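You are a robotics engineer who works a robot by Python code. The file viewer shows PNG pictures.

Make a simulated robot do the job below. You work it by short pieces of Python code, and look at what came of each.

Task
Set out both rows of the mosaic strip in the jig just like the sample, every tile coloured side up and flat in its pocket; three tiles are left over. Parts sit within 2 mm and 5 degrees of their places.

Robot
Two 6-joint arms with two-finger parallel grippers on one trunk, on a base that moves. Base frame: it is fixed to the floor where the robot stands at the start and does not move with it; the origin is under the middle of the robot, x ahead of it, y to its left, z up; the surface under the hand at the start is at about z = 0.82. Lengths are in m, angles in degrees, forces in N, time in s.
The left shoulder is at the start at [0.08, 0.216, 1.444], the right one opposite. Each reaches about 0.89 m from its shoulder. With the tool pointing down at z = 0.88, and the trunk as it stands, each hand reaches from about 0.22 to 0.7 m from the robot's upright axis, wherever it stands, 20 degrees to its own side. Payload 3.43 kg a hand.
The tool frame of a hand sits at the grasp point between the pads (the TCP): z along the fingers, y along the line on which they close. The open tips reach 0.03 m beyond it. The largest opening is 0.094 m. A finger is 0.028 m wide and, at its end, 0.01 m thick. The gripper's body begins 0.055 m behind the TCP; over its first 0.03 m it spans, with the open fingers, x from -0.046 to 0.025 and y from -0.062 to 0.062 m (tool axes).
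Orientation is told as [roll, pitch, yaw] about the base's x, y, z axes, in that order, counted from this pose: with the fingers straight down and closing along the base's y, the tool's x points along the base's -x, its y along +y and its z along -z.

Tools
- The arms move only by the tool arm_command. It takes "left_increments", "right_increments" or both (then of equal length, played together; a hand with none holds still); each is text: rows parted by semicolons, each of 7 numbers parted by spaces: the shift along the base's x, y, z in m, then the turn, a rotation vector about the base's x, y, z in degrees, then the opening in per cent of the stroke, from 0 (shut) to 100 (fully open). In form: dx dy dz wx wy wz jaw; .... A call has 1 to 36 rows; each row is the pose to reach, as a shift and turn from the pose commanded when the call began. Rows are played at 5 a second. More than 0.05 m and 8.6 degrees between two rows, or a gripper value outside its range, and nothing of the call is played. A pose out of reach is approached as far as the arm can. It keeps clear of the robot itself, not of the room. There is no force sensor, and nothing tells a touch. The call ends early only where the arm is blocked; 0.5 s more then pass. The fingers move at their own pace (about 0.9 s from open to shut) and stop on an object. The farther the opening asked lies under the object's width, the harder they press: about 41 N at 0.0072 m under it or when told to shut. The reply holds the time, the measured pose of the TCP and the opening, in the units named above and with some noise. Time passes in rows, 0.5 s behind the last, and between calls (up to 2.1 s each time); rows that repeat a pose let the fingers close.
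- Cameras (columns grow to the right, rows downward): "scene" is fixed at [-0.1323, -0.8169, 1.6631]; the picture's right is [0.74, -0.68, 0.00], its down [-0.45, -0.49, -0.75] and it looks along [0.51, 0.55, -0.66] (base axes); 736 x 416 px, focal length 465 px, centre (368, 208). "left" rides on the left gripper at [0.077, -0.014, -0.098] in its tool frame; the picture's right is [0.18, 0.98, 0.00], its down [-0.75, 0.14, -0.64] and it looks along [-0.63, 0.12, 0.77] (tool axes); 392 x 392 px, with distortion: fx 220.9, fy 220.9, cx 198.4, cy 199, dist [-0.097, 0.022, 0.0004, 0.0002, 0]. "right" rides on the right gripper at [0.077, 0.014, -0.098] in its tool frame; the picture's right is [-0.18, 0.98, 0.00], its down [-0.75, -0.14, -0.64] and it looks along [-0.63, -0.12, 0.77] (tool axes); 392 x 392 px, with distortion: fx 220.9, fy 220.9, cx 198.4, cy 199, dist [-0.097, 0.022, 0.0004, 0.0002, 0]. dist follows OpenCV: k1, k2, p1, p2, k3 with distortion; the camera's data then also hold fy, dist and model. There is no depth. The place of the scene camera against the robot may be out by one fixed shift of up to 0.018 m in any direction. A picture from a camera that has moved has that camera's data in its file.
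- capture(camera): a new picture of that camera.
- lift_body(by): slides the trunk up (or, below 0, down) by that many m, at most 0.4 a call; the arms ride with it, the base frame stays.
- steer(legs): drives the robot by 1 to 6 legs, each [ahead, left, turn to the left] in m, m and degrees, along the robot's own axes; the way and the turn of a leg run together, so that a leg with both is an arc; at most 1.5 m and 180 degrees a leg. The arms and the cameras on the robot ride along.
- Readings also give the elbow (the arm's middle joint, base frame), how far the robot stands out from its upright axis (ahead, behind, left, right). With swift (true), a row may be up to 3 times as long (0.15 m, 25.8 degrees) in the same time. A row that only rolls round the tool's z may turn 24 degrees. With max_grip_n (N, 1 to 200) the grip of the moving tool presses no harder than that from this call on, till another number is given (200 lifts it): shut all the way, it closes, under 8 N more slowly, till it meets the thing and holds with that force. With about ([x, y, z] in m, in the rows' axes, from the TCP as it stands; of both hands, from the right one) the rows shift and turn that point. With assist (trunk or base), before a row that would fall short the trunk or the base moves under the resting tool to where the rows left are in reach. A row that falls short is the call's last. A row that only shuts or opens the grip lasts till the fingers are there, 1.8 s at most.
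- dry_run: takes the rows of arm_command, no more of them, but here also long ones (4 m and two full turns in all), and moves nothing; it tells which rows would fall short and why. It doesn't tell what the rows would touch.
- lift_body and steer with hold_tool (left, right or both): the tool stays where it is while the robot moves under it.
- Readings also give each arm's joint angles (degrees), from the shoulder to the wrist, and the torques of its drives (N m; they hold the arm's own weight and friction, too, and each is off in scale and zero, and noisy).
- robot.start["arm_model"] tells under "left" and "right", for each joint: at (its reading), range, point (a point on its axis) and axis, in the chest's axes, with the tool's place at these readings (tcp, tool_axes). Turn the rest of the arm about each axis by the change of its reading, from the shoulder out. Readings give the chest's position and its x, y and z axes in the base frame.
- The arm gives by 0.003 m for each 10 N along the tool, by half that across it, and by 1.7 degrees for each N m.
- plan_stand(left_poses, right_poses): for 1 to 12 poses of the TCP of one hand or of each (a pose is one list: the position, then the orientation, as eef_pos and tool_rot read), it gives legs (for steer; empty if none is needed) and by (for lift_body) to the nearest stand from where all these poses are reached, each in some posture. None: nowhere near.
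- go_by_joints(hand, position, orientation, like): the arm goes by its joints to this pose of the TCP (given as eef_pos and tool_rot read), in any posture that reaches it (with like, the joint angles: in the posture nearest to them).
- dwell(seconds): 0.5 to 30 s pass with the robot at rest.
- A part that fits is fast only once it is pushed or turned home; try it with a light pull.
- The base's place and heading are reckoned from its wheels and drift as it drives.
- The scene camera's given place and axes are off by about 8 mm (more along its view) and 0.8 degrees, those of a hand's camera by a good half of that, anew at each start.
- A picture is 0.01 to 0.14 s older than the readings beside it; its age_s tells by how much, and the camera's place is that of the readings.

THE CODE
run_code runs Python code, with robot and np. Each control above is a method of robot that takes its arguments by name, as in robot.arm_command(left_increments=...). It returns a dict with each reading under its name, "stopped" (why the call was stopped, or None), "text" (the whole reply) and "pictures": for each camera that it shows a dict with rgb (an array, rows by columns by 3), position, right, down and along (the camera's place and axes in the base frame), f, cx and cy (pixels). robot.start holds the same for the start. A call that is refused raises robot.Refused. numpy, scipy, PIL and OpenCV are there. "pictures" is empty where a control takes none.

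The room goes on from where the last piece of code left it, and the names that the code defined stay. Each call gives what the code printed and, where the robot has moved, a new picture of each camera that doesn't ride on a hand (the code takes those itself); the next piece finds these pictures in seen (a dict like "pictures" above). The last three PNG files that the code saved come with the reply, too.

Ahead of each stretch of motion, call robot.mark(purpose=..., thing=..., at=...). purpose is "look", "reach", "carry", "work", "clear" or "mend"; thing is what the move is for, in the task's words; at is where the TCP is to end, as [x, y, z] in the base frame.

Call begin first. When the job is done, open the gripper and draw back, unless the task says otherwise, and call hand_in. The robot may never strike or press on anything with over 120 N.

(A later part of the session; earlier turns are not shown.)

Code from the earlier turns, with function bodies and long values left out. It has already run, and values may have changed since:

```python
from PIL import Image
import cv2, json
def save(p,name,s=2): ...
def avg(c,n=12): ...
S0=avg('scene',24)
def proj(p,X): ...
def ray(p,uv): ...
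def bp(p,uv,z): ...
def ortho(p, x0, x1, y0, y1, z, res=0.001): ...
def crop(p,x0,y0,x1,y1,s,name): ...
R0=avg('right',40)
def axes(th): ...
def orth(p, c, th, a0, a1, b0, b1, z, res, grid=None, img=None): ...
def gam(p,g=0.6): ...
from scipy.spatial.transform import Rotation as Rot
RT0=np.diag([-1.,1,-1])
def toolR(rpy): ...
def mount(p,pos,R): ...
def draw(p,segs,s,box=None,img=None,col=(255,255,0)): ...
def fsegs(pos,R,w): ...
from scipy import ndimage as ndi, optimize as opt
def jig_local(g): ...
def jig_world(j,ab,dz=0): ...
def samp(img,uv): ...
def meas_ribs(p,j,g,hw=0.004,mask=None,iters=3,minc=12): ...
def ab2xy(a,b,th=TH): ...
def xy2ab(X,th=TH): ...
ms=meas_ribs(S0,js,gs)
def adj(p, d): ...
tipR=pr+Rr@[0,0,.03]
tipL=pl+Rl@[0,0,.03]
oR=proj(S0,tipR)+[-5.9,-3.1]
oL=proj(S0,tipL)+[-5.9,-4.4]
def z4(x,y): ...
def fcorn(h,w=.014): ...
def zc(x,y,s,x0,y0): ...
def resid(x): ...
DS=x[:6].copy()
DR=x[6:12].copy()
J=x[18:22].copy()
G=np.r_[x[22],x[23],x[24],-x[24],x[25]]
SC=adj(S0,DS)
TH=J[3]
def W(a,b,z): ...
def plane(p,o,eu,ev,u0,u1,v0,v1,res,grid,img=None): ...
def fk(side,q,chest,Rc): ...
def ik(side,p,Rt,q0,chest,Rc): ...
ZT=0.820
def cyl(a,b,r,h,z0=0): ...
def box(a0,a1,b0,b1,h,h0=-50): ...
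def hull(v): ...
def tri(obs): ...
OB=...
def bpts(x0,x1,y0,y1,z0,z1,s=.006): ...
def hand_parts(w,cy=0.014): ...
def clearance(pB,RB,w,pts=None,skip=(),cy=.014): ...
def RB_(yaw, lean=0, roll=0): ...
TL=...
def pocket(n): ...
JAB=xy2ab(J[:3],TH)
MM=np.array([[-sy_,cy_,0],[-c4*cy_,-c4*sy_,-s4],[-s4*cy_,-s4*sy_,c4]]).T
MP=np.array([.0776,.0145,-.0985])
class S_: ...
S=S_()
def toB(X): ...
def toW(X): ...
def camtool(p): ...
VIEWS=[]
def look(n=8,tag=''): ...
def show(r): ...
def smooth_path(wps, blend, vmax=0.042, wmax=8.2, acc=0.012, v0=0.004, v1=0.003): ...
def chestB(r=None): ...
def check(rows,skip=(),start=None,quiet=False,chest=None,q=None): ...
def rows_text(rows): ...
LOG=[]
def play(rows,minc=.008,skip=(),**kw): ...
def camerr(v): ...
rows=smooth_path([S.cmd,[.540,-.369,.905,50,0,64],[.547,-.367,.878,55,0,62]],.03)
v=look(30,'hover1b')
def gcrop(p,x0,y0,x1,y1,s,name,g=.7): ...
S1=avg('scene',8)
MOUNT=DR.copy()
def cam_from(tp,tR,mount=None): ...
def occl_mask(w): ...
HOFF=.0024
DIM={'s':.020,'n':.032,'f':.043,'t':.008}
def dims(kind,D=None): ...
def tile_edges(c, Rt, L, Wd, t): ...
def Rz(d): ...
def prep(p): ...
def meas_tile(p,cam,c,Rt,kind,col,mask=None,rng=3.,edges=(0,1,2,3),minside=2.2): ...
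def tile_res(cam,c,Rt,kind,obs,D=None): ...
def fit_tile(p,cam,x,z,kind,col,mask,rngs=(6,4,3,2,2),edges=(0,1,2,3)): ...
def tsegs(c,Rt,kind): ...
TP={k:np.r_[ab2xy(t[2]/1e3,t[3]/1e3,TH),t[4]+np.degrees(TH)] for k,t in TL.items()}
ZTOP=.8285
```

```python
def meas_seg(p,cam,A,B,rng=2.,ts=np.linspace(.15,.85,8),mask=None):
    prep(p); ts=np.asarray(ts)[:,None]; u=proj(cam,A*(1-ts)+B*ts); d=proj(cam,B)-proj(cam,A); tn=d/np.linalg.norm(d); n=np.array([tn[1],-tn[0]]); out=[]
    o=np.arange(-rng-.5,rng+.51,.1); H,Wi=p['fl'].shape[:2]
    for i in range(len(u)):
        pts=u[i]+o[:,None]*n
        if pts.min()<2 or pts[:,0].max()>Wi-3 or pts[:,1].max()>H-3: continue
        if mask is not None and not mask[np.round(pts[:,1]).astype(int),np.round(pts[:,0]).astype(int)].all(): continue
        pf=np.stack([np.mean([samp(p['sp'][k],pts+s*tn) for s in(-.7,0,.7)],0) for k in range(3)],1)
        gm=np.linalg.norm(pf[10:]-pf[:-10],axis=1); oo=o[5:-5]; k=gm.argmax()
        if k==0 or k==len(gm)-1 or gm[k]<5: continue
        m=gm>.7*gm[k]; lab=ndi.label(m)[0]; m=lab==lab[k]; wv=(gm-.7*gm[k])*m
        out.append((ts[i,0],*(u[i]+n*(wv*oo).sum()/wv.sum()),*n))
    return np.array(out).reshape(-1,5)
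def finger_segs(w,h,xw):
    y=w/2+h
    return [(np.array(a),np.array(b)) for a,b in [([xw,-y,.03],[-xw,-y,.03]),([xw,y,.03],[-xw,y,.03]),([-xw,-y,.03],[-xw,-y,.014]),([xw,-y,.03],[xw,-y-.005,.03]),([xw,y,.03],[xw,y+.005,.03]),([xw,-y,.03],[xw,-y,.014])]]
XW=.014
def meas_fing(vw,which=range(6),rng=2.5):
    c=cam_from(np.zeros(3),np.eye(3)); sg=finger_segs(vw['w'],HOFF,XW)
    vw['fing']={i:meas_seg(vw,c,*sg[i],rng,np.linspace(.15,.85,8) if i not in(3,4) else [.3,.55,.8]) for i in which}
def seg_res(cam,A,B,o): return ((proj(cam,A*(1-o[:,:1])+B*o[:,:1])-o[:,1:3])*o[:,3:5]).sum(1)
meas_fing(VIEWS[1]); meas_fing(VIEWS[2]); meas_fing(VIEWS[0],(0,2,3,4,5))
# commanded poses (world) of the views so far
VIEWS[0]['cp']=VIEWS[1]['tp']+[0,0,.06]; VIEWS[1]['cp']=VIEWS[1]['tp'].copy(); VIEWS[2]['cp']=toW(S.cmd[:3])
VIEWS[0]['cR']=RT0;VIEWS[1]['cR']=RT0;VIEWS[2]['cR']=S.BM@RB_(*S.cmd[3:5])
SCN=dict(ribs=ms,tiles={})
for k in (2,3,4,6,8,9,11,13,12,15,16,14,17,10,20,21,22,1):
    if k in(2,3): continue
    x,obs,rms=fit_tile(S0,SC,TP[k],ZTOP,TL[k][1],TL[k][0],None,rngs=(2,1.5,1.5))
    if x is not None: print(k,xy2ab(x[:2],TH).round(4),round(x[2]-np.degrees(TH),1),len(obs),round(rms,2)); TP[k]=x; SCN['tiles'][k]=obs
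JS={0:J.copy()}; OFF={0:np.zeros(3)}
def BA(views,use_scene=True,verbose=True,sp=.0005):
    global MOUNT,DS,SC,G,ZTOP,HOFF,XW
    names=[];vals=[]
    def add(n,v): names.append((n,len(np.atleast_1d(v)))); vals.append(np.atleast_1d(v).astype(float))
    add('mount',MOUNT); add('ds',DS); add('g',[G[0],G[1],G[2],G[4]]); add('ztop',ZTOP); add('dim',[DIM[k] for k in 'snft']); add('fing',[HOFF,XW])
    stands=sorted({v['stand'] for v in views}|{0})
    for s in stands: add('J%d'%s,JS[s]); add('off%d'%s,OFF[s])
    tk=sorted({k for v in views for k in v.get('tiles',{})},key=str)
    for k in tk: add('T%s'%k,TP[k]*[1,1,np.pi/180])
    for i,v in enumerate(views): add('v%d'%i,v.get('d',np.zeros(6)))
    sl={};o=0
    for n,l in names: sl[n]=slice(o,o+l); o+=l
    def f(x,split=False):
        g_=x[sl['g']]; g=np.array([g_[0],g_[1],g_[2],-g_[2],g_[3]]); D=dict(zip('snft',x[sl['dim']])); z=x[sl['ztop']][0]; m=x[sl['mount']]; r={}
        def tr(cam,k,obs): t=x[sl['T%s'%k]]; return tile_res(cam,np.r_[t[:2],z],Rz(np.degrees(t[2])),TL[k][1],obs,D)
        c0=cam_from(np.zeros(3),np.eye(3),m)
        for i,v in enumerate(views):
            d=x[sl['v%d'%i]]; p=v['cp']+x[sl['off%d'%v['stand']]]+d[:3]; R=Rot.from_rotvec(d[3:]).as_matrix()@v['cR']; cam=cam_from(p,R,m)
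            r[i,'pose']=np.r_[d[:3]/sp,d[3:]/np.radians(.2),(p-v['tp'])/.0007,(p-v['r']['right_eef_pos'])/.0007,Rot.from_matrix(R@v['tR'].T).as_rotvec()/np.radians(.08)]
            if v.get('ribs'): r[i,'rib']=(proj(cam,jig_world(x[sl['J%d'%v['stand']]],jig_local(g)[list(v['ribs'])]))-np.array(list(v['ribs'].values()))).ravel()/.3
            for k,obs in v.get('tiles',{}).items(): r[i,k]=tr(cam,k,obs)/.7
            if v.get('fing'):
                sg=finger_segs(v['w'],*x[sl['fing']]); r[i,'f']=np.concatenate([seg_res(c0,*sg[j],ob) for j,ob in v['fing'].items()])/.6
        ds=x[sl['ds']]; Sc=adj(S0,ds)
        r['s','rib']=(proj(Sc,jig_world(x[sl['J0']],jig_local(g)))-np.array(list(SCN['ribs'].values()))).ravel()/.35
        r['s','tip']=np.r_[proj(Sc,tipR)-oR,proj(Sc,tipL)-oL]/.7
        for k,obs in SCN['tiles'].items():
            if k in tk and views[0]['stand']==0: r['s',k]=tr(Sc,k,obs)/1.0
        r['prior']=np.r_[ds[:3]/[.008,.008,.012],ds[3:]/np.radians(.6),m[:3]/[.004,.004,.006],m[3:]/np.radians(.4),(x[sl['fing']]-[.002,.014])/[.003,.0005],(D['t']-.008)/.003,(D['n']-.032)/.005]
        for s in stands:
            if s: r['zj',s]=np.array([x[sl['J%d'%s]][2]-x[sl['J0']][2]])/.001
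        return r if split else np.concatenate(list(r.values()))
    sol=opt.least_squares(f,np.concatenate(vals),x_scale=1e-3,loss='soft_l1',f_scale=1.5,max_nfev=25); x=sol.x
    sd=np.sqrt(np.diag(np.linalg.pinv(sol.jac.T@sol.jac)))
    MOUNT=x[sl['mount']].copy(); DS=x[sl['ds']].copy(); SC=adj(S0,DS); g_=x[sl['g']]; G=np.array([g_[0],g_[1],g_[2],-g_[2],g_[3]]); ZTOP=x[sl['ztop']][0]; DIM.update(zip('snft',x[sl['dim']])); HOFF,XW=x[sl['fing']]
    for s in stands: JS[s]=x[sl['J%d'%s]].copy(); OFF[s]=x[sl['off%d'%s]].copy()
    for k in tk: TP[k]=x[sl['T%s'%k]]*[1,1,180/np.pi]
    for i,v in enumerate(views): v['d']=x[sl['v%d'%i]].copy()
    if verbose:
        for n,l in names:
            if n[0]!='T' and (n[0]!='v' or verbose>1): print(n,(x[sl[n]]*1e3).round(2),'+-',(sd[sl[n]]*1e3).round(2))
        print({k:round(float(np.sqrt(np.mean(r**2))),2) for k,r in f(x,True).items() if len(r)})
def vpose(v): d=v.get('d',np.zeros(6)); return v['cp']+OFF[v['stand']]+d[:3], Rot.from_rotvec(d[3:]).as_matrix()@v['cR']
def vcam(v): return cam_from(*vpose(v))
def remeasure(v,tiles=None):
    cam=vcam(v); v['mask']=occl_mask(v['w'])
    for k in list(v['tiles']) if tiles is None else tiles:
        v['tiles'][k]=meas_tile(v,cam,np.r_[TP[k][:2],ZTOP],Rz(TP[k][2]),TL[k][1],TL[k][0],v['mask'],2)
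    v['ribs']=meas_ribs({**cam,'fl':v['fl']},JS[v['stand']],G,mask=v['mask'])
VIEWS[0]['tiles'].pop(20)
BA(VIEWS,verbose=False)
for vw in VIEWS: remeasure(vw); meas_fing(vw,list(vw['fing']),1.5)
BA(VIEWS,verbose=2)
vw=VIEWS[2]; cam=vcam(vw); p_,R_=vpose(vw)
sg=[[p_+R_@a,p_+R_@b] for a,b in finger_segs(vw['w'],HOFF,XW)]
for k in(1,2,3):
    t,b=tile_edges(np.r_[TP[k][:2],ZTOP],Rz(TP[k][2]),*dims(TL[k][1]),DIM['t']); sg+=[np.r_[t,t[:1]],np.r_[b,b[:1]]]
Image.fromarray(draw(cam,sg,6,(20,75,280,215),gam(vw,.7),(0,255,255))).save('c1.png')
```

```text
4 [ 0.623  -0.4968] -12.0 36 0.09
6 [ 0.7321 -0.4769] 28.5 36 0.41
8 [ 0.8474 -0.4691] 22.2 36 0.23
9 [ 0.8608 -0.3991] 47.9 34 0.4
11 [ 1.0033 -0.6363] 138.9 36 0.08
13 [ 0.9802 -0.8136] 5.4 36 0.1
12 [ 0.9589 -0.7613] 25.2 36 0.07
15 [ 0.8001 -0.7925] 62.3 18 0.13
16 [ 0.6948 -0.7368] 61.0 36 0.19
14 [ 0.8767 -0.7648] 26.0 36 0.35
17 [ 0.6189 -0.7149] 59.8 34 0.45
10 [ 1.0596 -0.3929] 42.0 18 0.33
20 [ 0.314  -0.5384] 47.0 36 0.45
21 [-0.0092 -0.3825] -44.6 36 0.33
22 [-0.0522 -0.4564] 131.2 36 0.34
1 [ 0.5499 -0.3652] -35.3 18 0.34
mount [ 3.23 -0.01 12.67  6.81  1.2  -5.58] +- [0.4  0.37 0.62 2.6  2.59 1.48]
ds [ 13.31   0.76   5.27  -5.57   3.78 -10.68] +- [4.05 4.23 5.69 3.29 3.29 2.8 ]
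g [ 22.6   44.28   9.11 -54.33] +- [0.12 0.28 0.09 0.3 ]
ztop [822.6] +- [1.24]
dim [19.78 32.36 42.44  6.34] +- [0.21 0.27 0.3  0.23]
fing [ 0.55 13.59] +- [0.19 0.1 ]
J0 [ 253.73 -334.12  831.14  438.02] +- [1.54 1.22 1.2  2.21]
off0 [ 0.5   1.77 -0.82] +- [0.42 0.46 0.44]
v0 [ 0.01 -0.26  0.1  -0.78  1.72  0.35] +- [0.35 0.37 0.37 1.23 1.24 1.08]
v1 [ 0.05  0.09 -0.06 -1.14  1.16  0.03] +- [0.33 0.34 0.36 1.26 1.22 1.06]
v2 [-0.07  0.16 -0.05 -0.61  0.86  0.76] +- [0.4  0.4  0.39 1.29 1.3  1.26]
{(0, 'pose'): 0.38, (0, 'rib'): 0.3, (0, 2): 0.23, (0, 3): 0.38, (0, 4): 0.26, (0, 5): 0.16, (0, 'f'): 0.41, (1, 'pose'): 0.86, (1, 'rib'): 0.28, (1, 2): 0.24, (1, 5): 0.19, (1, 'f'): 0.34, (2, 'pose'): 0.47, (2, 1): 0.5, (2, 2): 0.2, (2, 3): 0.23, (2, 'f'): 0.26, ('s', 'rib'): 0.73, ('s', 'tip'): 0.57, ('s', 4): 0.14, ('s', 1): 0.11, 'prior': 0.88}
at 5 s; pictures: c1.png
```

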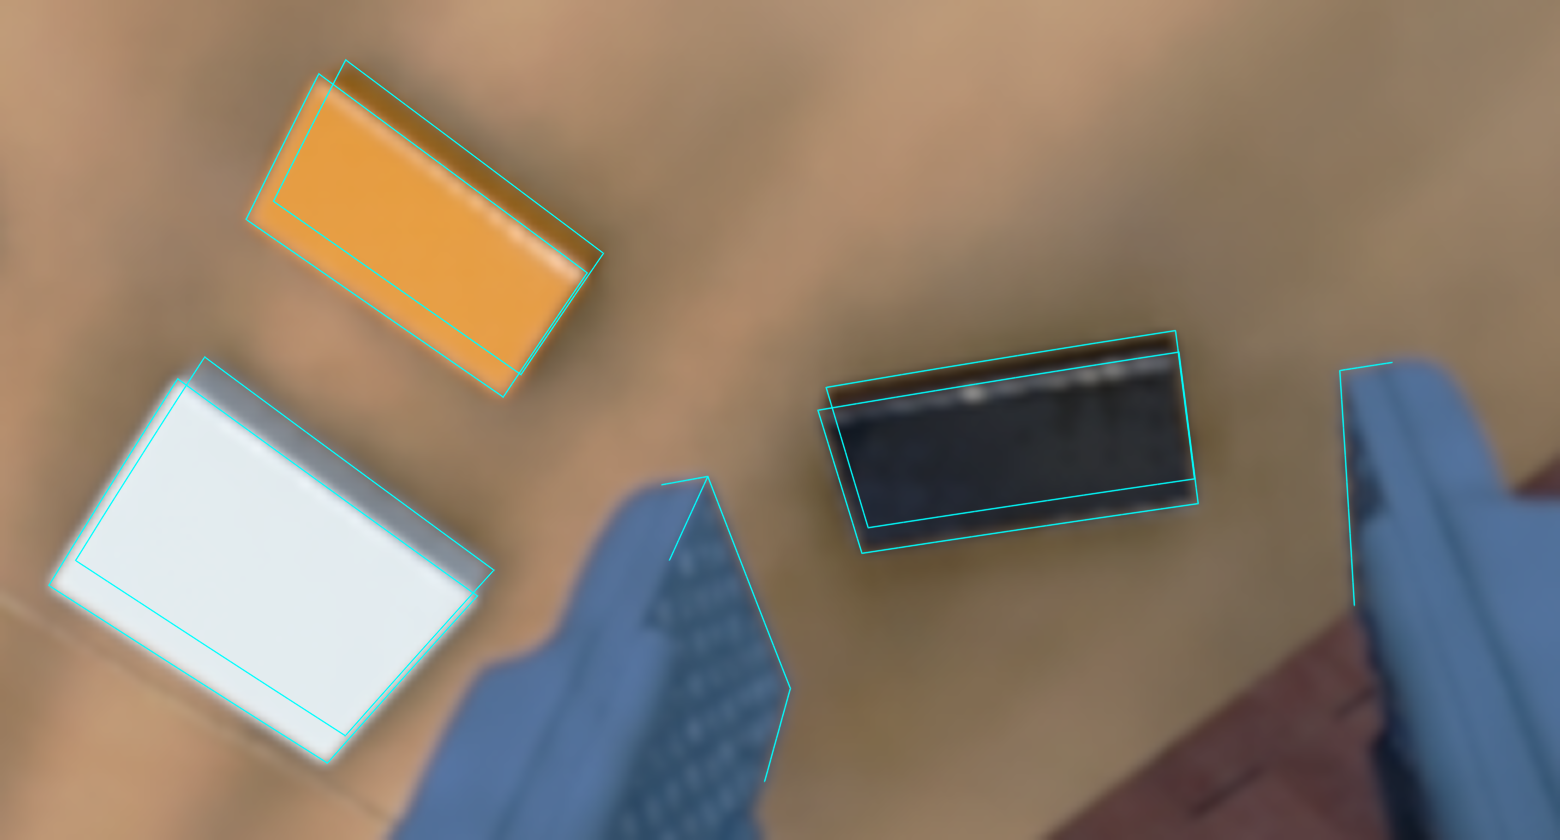

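```python
def rebase(j):
    global ZT
    pw=toW(S.cmd[:3]); th0=np.degrees(np.arctan2(S.BM[1,0],S.BM[0,0]))
    S.BM=Rz(np.degrees(j[3])); S.org=np.r_[j[:2],0]-S.BM@np.r_[JAB,0]
    S.cmd[:3]=toB(pw); S.cmd[3]+=th0-np.degrees(j[3]); S.th=np.degrees(j[3])
def fold():
    s=S.stand
    for v in VIEWS:
        if v['stand']==s: v['cp']=v['cp']+OFF[s]
    S.cmd[:3]+=S.BM.T@OFF[s]; OFF[s]=np.zeros(3)
fold(); rebase(JS[0])
SCN['tp']={}
for k in TL:
    if k in(2,3,5,7,18,19,23): continue
    uv=proj(adj(S0,x0_) if False else SC,np.r_[TP[k][:2],ZTOP])
    x0k=np.r_[toW([TL[k][2]/1e3,TL[k][3]/1e3,0])[:2],TP[k][2]]
    x,obs,rms=fit_tile(S0,SC,x0k,ZTOP,TL[k][1],TL[k][0],None,rngs=(2.5,2,1.5,1.5))
    if x is not None:
        print(k,TL[k][2:],(toB(np.r_[x[:2],0])[:2]*1e3).round(1),round(x[2]-S.th,1),len(obs),round(rms,2)); SCN['tiles'][k]=obs
        if k not in(1,4): TP[k]=x
_look=look
def look(n=12,tag='',w=None):
    v=_look(n,tag); v['cp']=toW(S.cmd[:3]); v['cR']=S.BM@RB_(*S.cmd[3:5]); v['w']=S.r['right_opening'] if w is None else w; v['tiles']={}; v['mask']=occl_mask(v['w']); return v
def tileB(k): return np.r_[toB(np.r_[TP[k][:2],0])[:2],TP[k][2]-S.th]
print(tileB(1),S.cmd)
t=tileB(1); zg=ZTOP-.003+.03
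rows=smooth_path([S.cmd,[t[0],t[1],zg+.012,t[2]+90,0,56],[t[0],t[1],zg,t[2]+90,0,54]],.008,acc=.006,v1=.002)
play(rows)
v=look(24,'down1'); print(camerr(v)); gcrop(v,110,110,280,230,8,'c1.png')
```

```text
1 (547, -367, -35) [ 552.8 -365.8] -36.4 36 0.19
4 (623, -497, -9) [ 624.8 -496.1] -12.1 36 0.09
6 (732, -479, 28) [ 733.9 -476.3] 29.0 36 0.41
8 (846, -470, 25) [ 848.9 -468.4] 22.6 36 0.2
9 (861, -399, 30) [ 861.5 -399.5] 45.8 16 0.55
10 (1058, -393, 42) [1058.6 -392.9] 41.7 18 0.18
11 (1003, -636, 135) [1003.5 -635.7] 138.8 36 0.08
12 (960, -761, 22) [ 958.7 -760.7] 25.4 36 0.08
13 (983, -814, 2) [ 979.6 -813. ] 5.5 36 0.09
14 (874, -765, 25) [ 875.5 -764.2] 26.0 36 0.18
15 (801, -793, 62) [ 800.1 -792.5] 62.1 18 0.13
16 (698, -737, 65) [ 695.6 -736.5] 60.8 36 0.15
17 (616, -713, 60) [ 619.3 -713.9] 62.7 26 0.23
20 (311, -539, 47) [ 315.  -538.2] 47.7 36 0.17
21 (-11, -383, -42) [  -8.2 -381.7] -44.6 36 0.18
22 (-53, -457, 130) [ -51.4 -456. ] 131.4 36 0.15
[  0.55237  -0.36531 -35.96981] [ 0.54747 -0.36462  0.87718 54.67198  0.      62.     ]
4 rows ik 0.0001 qmin [-11.  42.  33.   0. -86. -68.] qmax [-11.  45.  44.   0. -78. -68.] [('green', 100, 'cam', 3), ('greenpin', 111, 'cam', 0), ('block', 165, 'cam', 3)]
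  t 6.0 stop None err mm [ 0.4  1.7 -0.1] rot [0.0, 0.0, 79.4] open 0.0541 chest z 1.3841 tq [0.26, 20.93, 0.62, 7.47, 0.0, 0.05, -0.06]
(array([ 0.82,  0.44, -1.53]), array([-0.06,  0.08,  0.13]))
at 6 s; pictures: scene, c1.png
```

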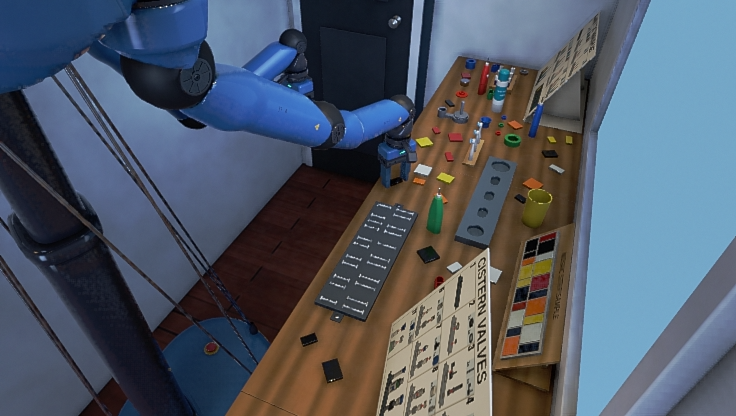

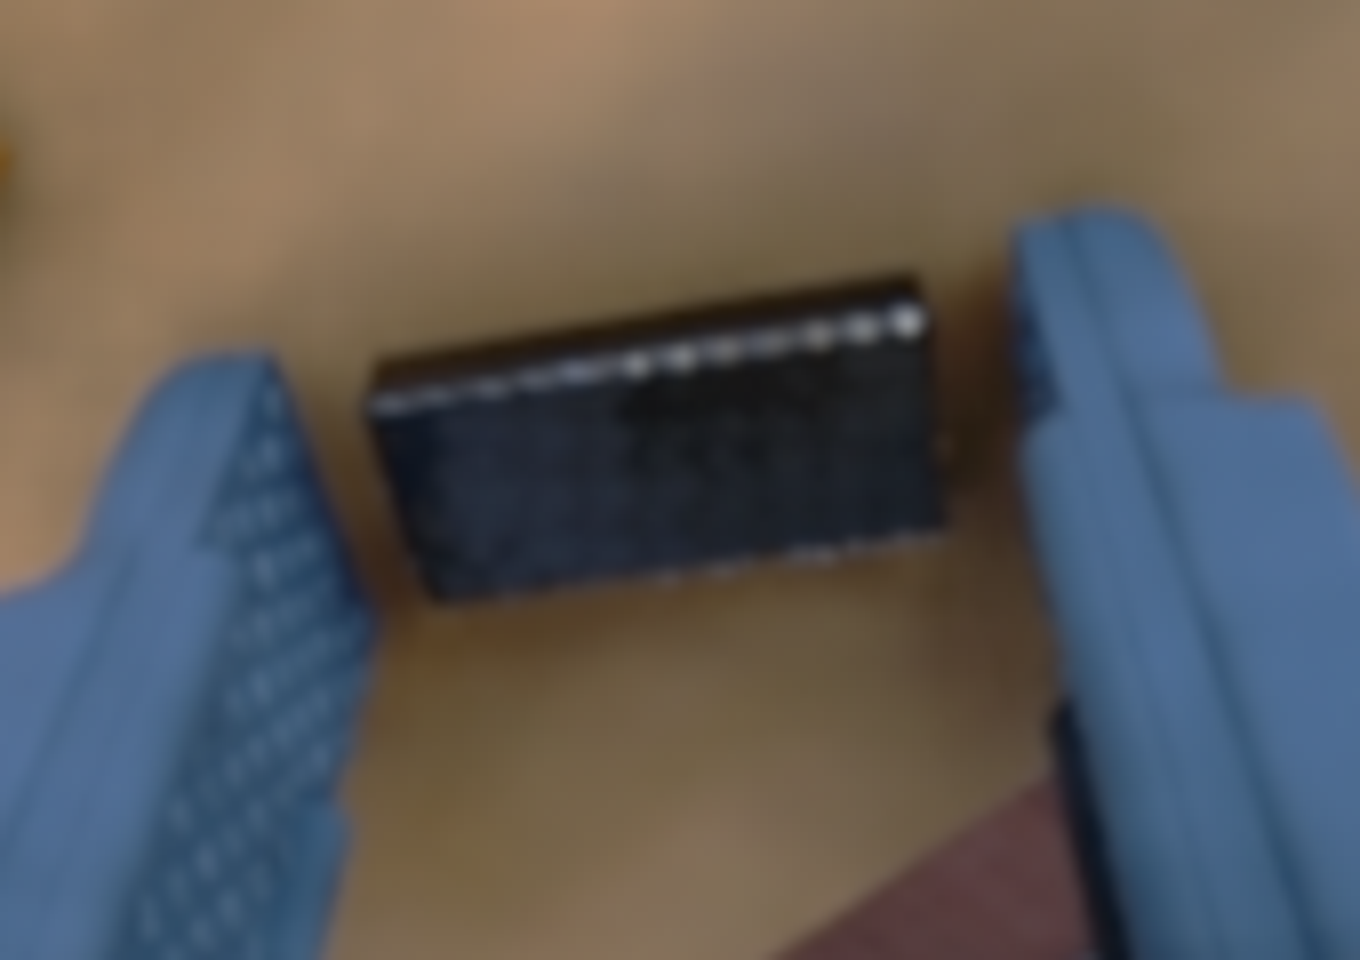

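```python
v['w']=.054; remeasure(v,[1,2,3]); meas_fing(v,range(6),1.5)
BA(VIEWS,verbose=2)
print('tip z',vpose(v)[0][2]-.03,'tile top',ZTOP)
def overlay(vw,ks,box,s,name,extra=()):
    cam=vcam(vw); p_,R_=vpose(vw)
    sg=[[p_+R_@a,p_+R_@b] for a,b in finger_segs(vw['w'],HOFF,XW)]+list(extra)
    for k in ks:
        t,b=tile_edges(np.r_[TP[k][:2],ZTOP],Rz(TP[k][2]),*dims(TL[k][1]),DIM['t']); sg+=[np.r_[t,t[:1]],np.r_[b,b[:1]]]
    Image.fromarray(draw(cam,sg,s,box,gam(vw,.7),(0,255,255))).save(name)
overlay(v,[1,2,3],(20,90,280,230),6,'c1.png')
```

```text
mount [ 2.96 -0.08 12.61  6.33  2.97 -4.97] +- [0.33 0.32 0.5  2.22 2.2  1.35]
ds [ 13.67   0.81   5.81  -5.48   3.38 -11.27] +- [3.88 4.14 5.47 3.21 3.14 2.76]
g [ 22.59  44.28   9.11 -54.29] +- [0.11 0.27 0.09 0.29]
ztop [822.78] +- [1.01]
dim [19.66 32.3  42.41  6.47] +- [0.17 0.23 0.27 0.17]
fing [ 0.58 13.63] +- [0.14 0.09]
J0 [ 253.95 -334.    831.04  438.55] +- [1.45 1.18 1.12 2.08]
off0 [ 0.03  0.32 -0.18] +- [0.37 0.4  0.39]
v0 [ 0.01 -0.48  0.18 -0.91  1.84  0.23] +- [0.34 0.37 0.36 1.25 1.22 1.08]
v1 [ 0.08 -0.04  0.06 -1.23  1.15 -0.03] +- [0.31 0.33 0.35 1.25 1.21 1.06]
v2 [ 0.06  0.16  0.14 -0.5   0.59  0.76] +- [0.32 0.33 0.35 1.27 1.22 1.15]
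v3 [-0.15  0.31 -0.43 -1.18  1.28  2.07] +- [0.32 0.33 0.37 1.29 1.24 1.18]
{(0, 'pose'): 0.42, (0, 'rib'): 0.29, (0, 2): 0.27, (0, 3): 0.4, (0, 4): 0.28, (0, 5): 0.17, (0, 'f'): 0.39, (1, 'pose'): 0.95, (1, 'rib'): 0.29, (1, 2): 0.26, (1, 5): 0.22, (1, 'f'): 0.36, (2, 'pose'): 0.41, (2, 1): 0.48, (2, 2): 0.19, (2, 3): 0.19, (2, 'f'): 0.28, (3, 'pose'): 0.73, (3, 1): 0.55, (3, 2): 0.28, (3, 3): 0.19, (3, 'f'): 0.51, ('s', 'rib'): 0.73, ('s', 'tip'): 0.58, ('s', 4): 0.12, ('s', 1): 0.22, 'prior': 0.87}
tip z 0.8189989143822407 tile top 0.8227803647708632
at 6 s; pictures: c1.png
```

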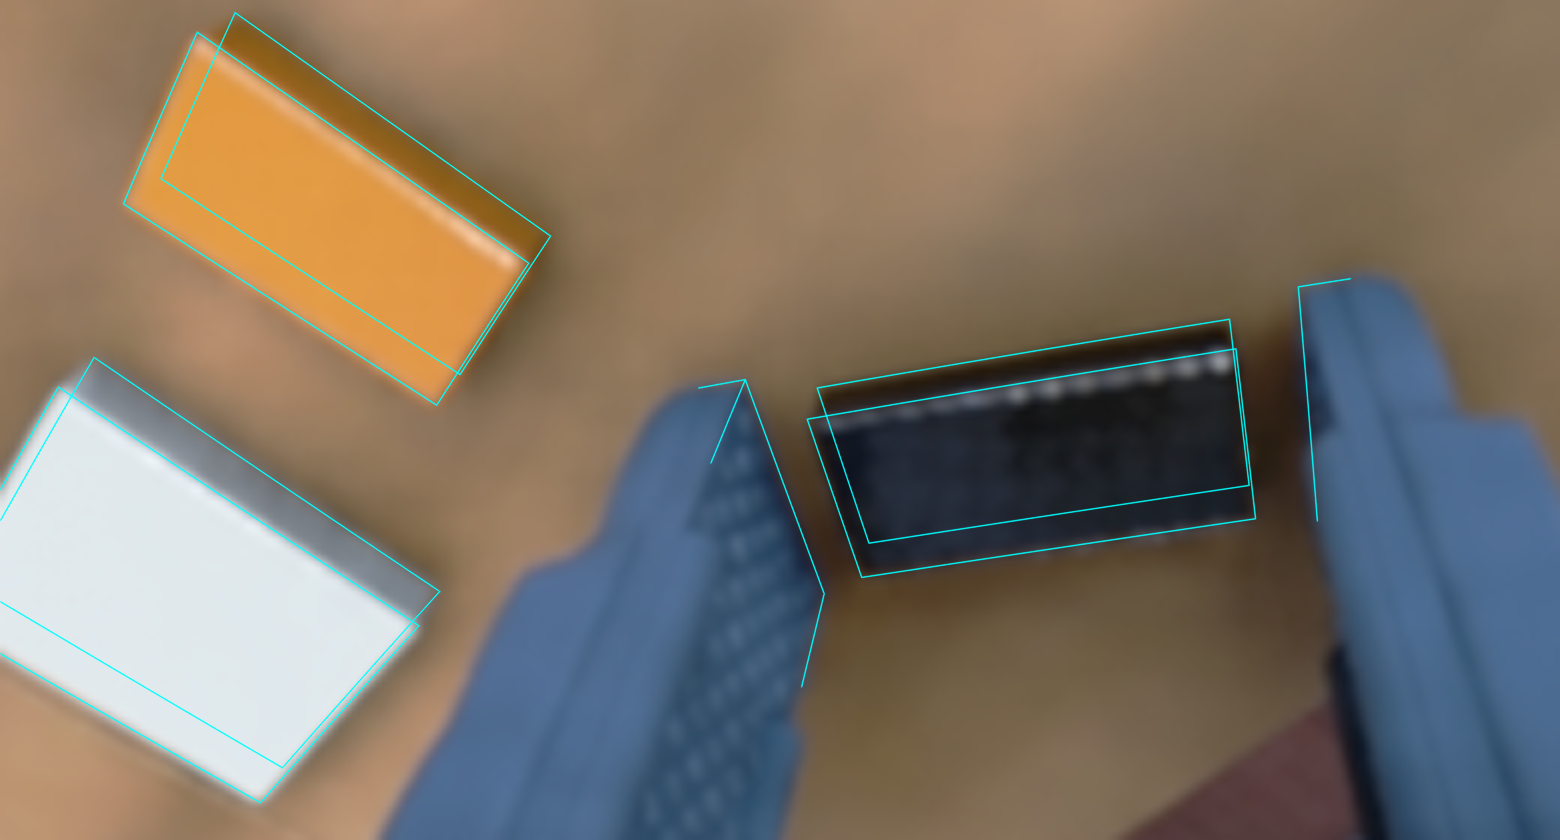

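```python
def grip(force=15):
    w=S.cmd.copy(); w[5]=0
    r=robot.arm_command(right_increments='0 0 0 0 0 0 0',max_grip_n=force); S.r=r; S.cmd=w
    LOG.append((S.cmd.copy(),{k:v for k,v in r.items() if k!='pictures'}))
    print('  grip t',r['clock'],'stop',r['stopped'],'open',r['right_opening'],'err',((toB(r['right_eef_pos'])-S.cmd[:3])*1e3).round(1)); return r
grip()
v=look(24,'grip1'); gcrop(v,110,110,280,230,8,'c1.png'); print(camerr(v))
```

```text
grip t 7.7 stop None open 0.0413 err [ 0.1  1.9 -0.1]
(array([ 0.57,  0.48, -1.56]), array([-0.07, -0.01,  0.12]))
at 8 s; pictures: scene, c1.png
```

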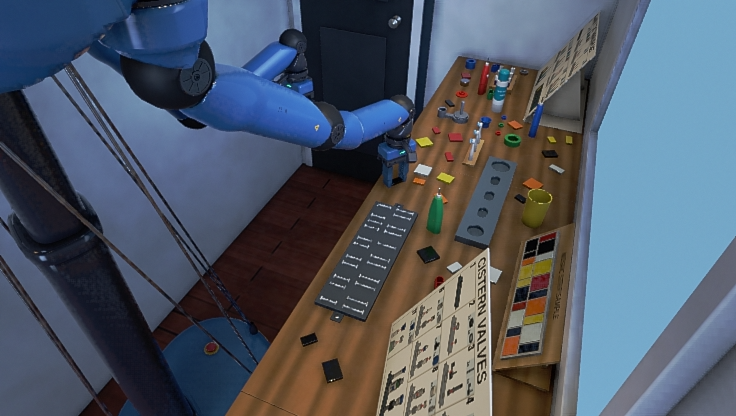

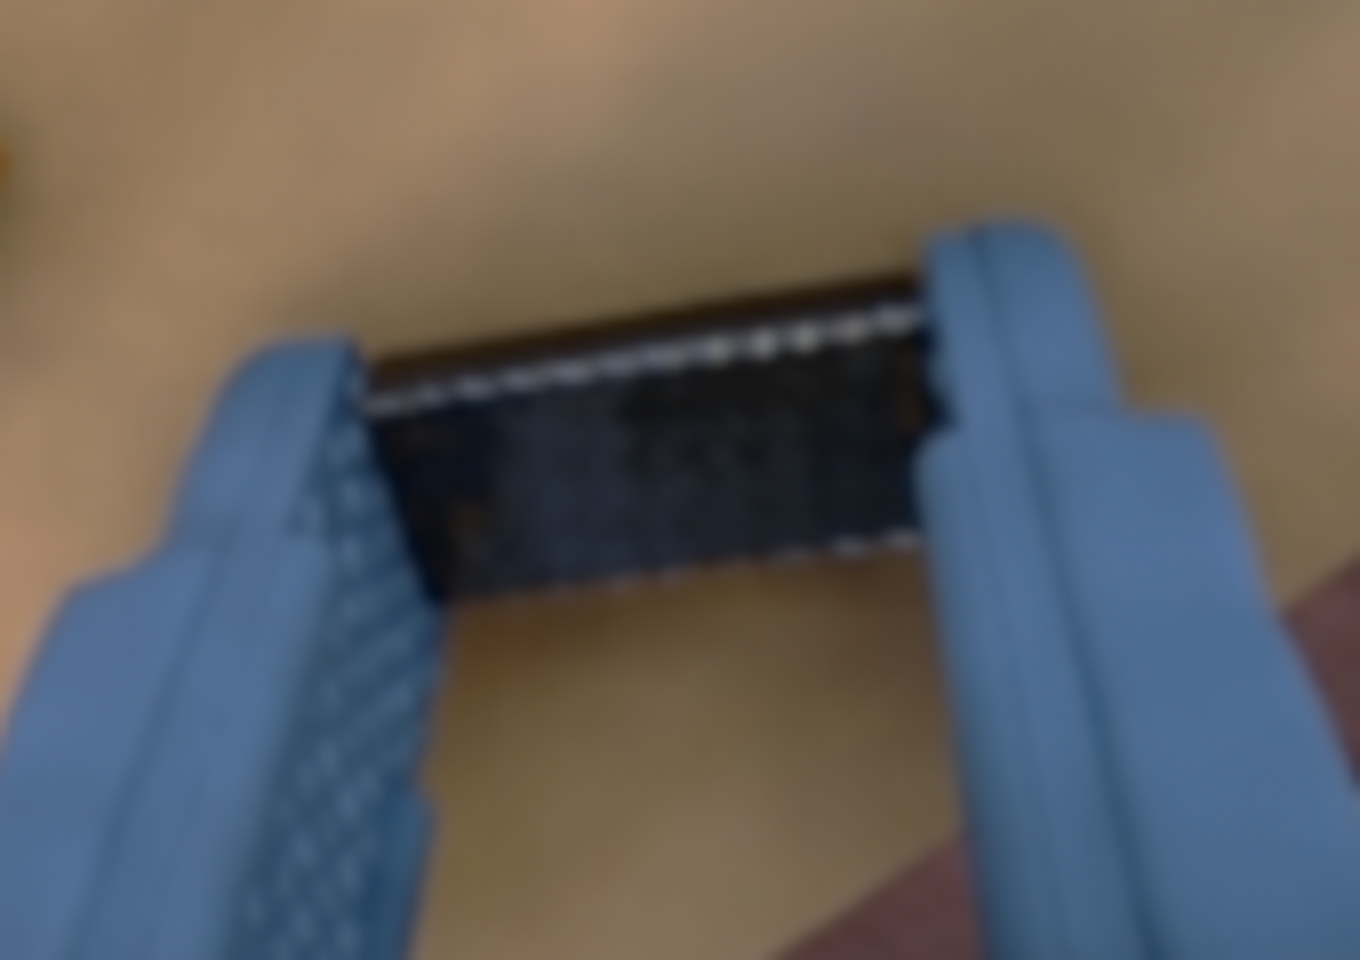

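```python
VIEWS[-1]['w']=.0413; VG=VIEWS[-1]; remeasure(VG,[2,3]); meas_fing(VG,(3,4,5),1.5)
ZT=ZTOP-DIM['t']
OB['jig']=box(76,443,-469,-347,16)
S.held=41.3
_clear=clearance
def clearance(pB,RB,w,pts=None,skip=(),cy=.014):
    return _clear(pB,RB,S.held/1e3 if w<=.0201 else w,pts,skip,cy)
pk=JAB+pocket('F0')
robot.mark(purpose='carry',thing='long black tile to far row pocket 1',at=list(toW([*pk,.862])))
c=S.cmd
rows=smooth_path([c,[c[0]-.005,c[1],.885,c[3]-3,0,0],[.29,-.405,.885,12,0,0]],[(.025,.05)],v1=.008)
play(rows)
v=look(24,'way1'); print(camerr(v)); save(v,'c1.png',3); gcrop(v,100,20,300,150,7,'c2.png')
```

```text
10 rows ik 0.0001 qmin [ -11.    1.   35.    0. -109.  -67.] qmax [  5.  45. 108.   0. -79. -42.] [('jig', 23, 'finger', 4), ('green', 63, 'body', 5), ('greenpin', 76, 'body', 5)]
  t 10.2 stop None err mm [-0.4  0.1  0.3] rot [0.1, -0.3, 37.3] open 0.0413 chest z 1.3841 tq [-0.27, 9.22, 0.29, 7.82, -0.07, -0.1, -0.07]
(array([ 0.44,  1.04, -0.31]), array([ 0.09, -0.07,  0.02]))
at 10 s; pictures: scene, c1.png, c2.png
```

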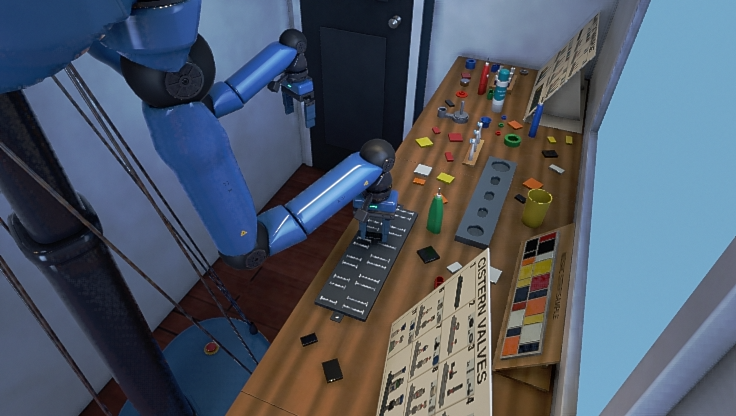

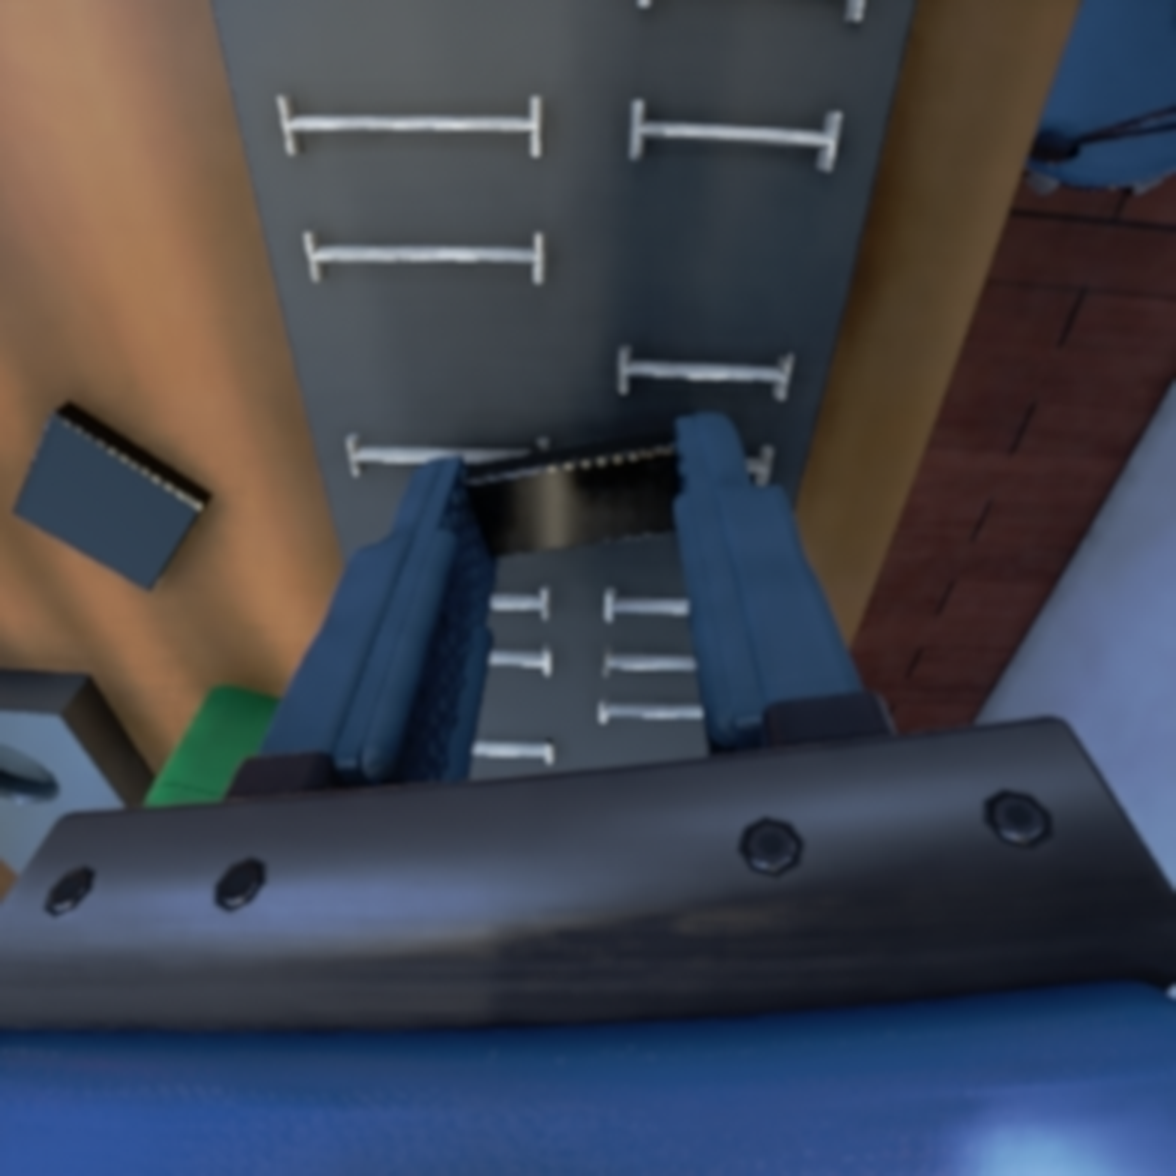

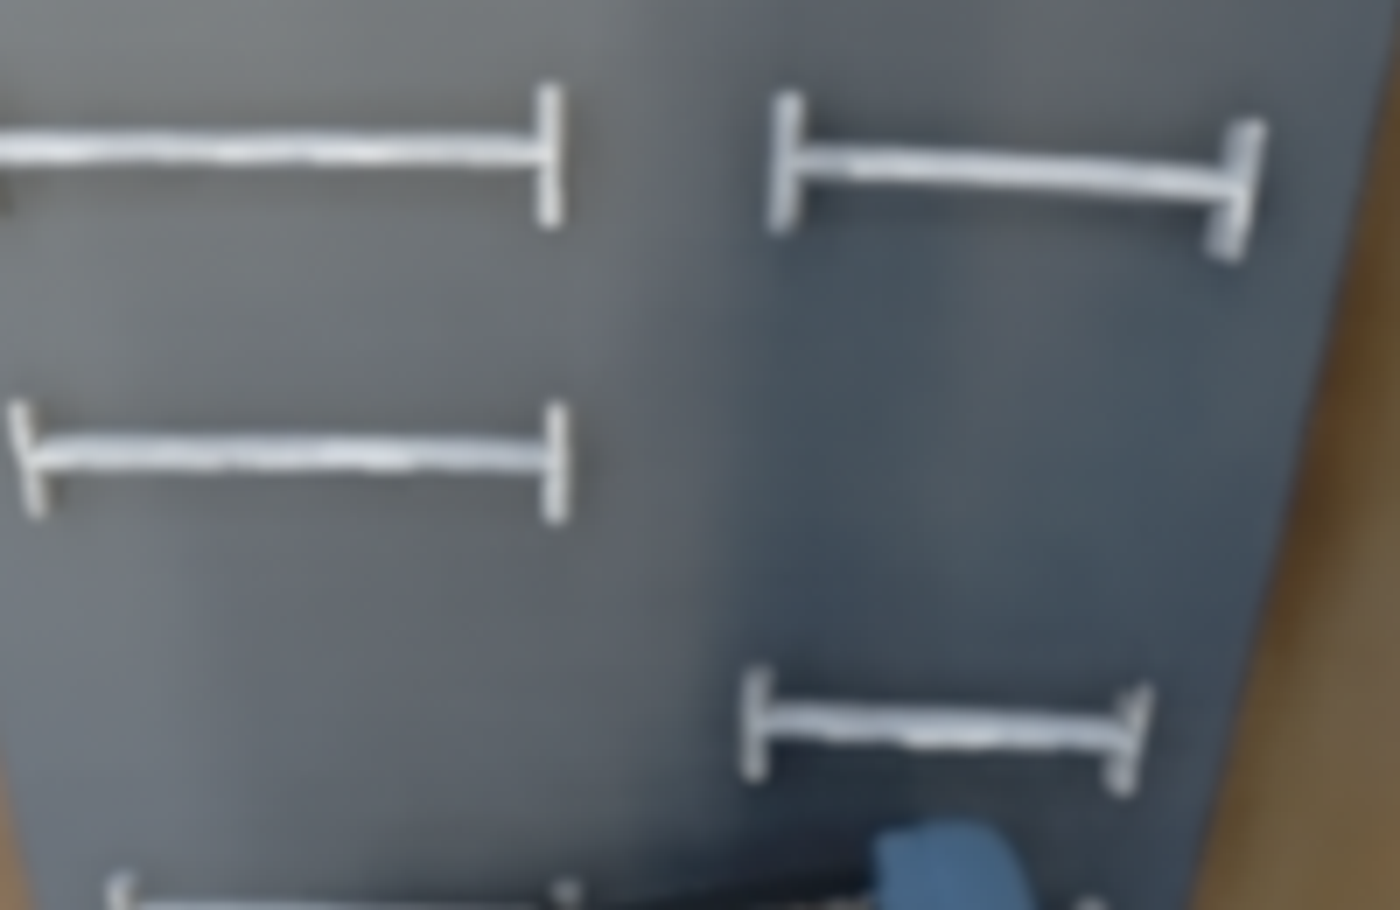

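```python
def held_mask(v,kind,x=0,z=.0262,along=False):
    c=cam_from(np.zeros(3),np.eye(3)); L,Wd=dims(kind)
    if along: L,Wd=Wd,L
    uv=proj(c,bpts(x-Wd/2-.002,x+Wd/2+.002,-L/2,L/2,z,z+DIM['t'],.02)); m=v['mask'].astype(np.uint8)
    cv2.fillConvexPoly(m,cv2.convexHull(np.round(uv).astype(np.int32)),0); v['mask']=cv2.erode(m,np.ones((3,3),np.uint8))>0
v['w']=.0413; held_mask(v,'Sf')
cam=vcam(v); v['ribs']=meas_ribs({**cam,'fl':v['fl']},JS[0],G,mask=v['mask']); print(list(v['ribs']))
x,obs,rms=fit_tile(v,cam,TP[20],ZTOP,'Bf','black',v['mask'],(3,2,2)); print(x-TP[20],len(obs),rms); v['tiles'][20]=obs
BA(VIEWS,verbose=2)
def rib_widths(v):
    cam=vcam(v); j=JS[v['stand']]; Gs=ndi.spline_filter(v['fl'].mean(2).astype(float),3); L=jig_local(G); ea,eb=axes(j[3]); cl=np.array([(cam['position']-j[:3])@ea,(cam['position']-j[:3])@eb]); Hh=cam['position'][2]-j[2]; out=[]
    t=np.linspace(-.005,.005,201)
    for k in v['ribs']:
        a,b=L[k]; s=-1 if k%2==0 else 1
        for typ in (0,1):
            if typ==0: A,B=np.meshgrid(a+t,b+s*np.linspace(0.004,0.016,27)); pf=samp(Gs,proj(cam,jig_world(j,np.stack([A,B],-1)))).mean(0); tan=(a-cl[0])/Hh
            else: A,B=np.meshgrid(a+np.r_[np.linspace(-.004,-.0028,6),np.linspace(.0028,.004,6)],b+t); pf=samp(Gs,proj(cam,jig_world(j,np.stack([A,B],-1)))).mean(1); tan=(b-cl[1])/Hh
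            g=np.gradient(pf); out.append((typ,tan,t[g.argmax()]*1e3,t[g.argmin()]*1e3,pf.max()-pf.min()))
    return np.array(out)
rw=rib_widths(v)
for r_ in rw[np.lexsort((np.abs(rw[:,1]),rw[:,0]))]: print(r_.round(2),round(r_[3]-r_[2],2))
```

```text
[8, 9, 10, 11, 15, 17, 30, 31, 32, 33]
[ 0.00119  0.00072 -0.70824] 36 0.2446948809577779
mount [ 3.32 -0.15 12.52  5.78  0.54 -5.01] +- [0.28 0.27 0.45 1.81 1.82 1.17]
ds [13.71 -2.61  9.98 -7.17  3.22 -9.  ] +- [3.51 3.57 3.21 2.91 2.91 2.34]
g [ 22.46  44.19   9.04 -54.1 ] +- [0.05 0.16 0.06 0.16]
ztop [824.04] +- [0.72]
dim [19.52 32.02 42.05  6.44] +- [0.14 0.18 0.19 0.13]
fing [ 0.61 13.63] +- [0.13 0.08]
J0 [ 255.08 -332.29  832.76  436.59] +- [0.62 0.6  0.59 1.45]
off0 [-0.07  0.48 -0.27] +- [0.3  0.33 0.33]
v0 [ 0.05 -0.39  0.39 -0.71  2.06  0.18] +- [0.31 0.32 0.33 1.2  1.17 1.  ]
v1 [ 0.11 -0.02  0.6  -1.3   1.43 -0.  ] +- [0.28 0.29 0.32 1.23 1.23 0.97]
v2 [ 0.07  0.1   0.1  -0.48  0.81  0.77] +- [0.28 0.27 0.32 1.27 1.23 1.13]
v3 [-0.1   0.25 -0.27 -1.21  1.43  2.02] +- [0.28 0.27 0.31 1.28 1.25 1.15]
v4 [-0.21  0.2  -0.51 -0.86 -0.21  1.78] +- [0.29 0.27 0.35 1.28 1.25 1.21]
v5 [ 0.08 -0.18 -0.25  1.39 -1.18  0.03] +- [0.35 0.34 0.33 1.3  1.35 1.08]
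{(0, 'pose'): 0.43, (0, 'rib'): 0.29, (0, 2): 0.3, (0, 3): 0.46, (0, 4): 0.3, (0, 5): 0.19, (0, 'f'): 0.38, (1, 'pose'): 1.01, (1, 'rib'): 0.38, (1, 2): 0.26, (1, 5): 0.22, (1, 'f'): 0.37, (2, 'pose'): 0.37, (2, 1): 0.52, (2, 2): 0.17, (2, 3): 0.22, (2, 'f'): 0.29, (3, 'pose'): 0.69, (3, 1): 0.6, (3, 2): 0.25, (3, 3): 0.22, (3, 'f'): 0.52, (4, 'pose'): 0.7, (4, 2): 0.23, (4, 3): 0.19, (4, 'f'): 0.35, (5, 'pose'): 0.57, (5, 'rib'): 0.74, (5, 20): 0.35, ('s', 'rib'): 0.74, ('s', 'tip'): 0.66, ('s', 4): 0.12, ('s', 20): 0.17, ('s', 1): 0.19, 'prior': 0.88}
[  0.     0.05  -1.05   0.9  131.18] 1.95
[  0.     0.05  -1.     0.95 128.79] 1.95
[  0.     0.05  -0.9    0.95 118.95] 1.85
[  0.     0.05  -1.     0.9  119.37] 1.9
[  0.     0.21  -1.25   1.05 114.4 ] 2.3
[  0.     0.21  -1.35   1.25 107.99] 2.6
[  0.     0.37  -1.65   1.5  123.25] 3.15
[  0.     0.37  -1.7    1.5  115.56] 3.2
[ 0.    0.85 -2.75  1.85 90.6 ] 4.6
[ 0.    1.01 -3.25  2.6  92.16] 5.85
[  1.     0.05  -0.95   0.95 103.47] 1.9
[ 1.    0.05 -1.    1.15 80.59] 2.15
[ 1.    0.05 -1.55  0.85 87.92] 2.4
[ 1.    0.05 -0.95  1.15 33.09] 2.1
[  1.    -0.08  -0.8    0.8  109.11] 1.6
[  1.    -0.08  -0.75   0.9  102.28] 1.65
[ 1.    0.3  -1.55  1.35 97.03] 2.9
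[ 1.    0.3  -1.7   1.35 74.52] 3.05
[  1.    -0.4   -0.9    0.55 103.34] 1.45
[ 1.   -0.4  -0.9   0.7  90.43] 1.6
at 10 s; pictures: none, as the robot has not moved
```

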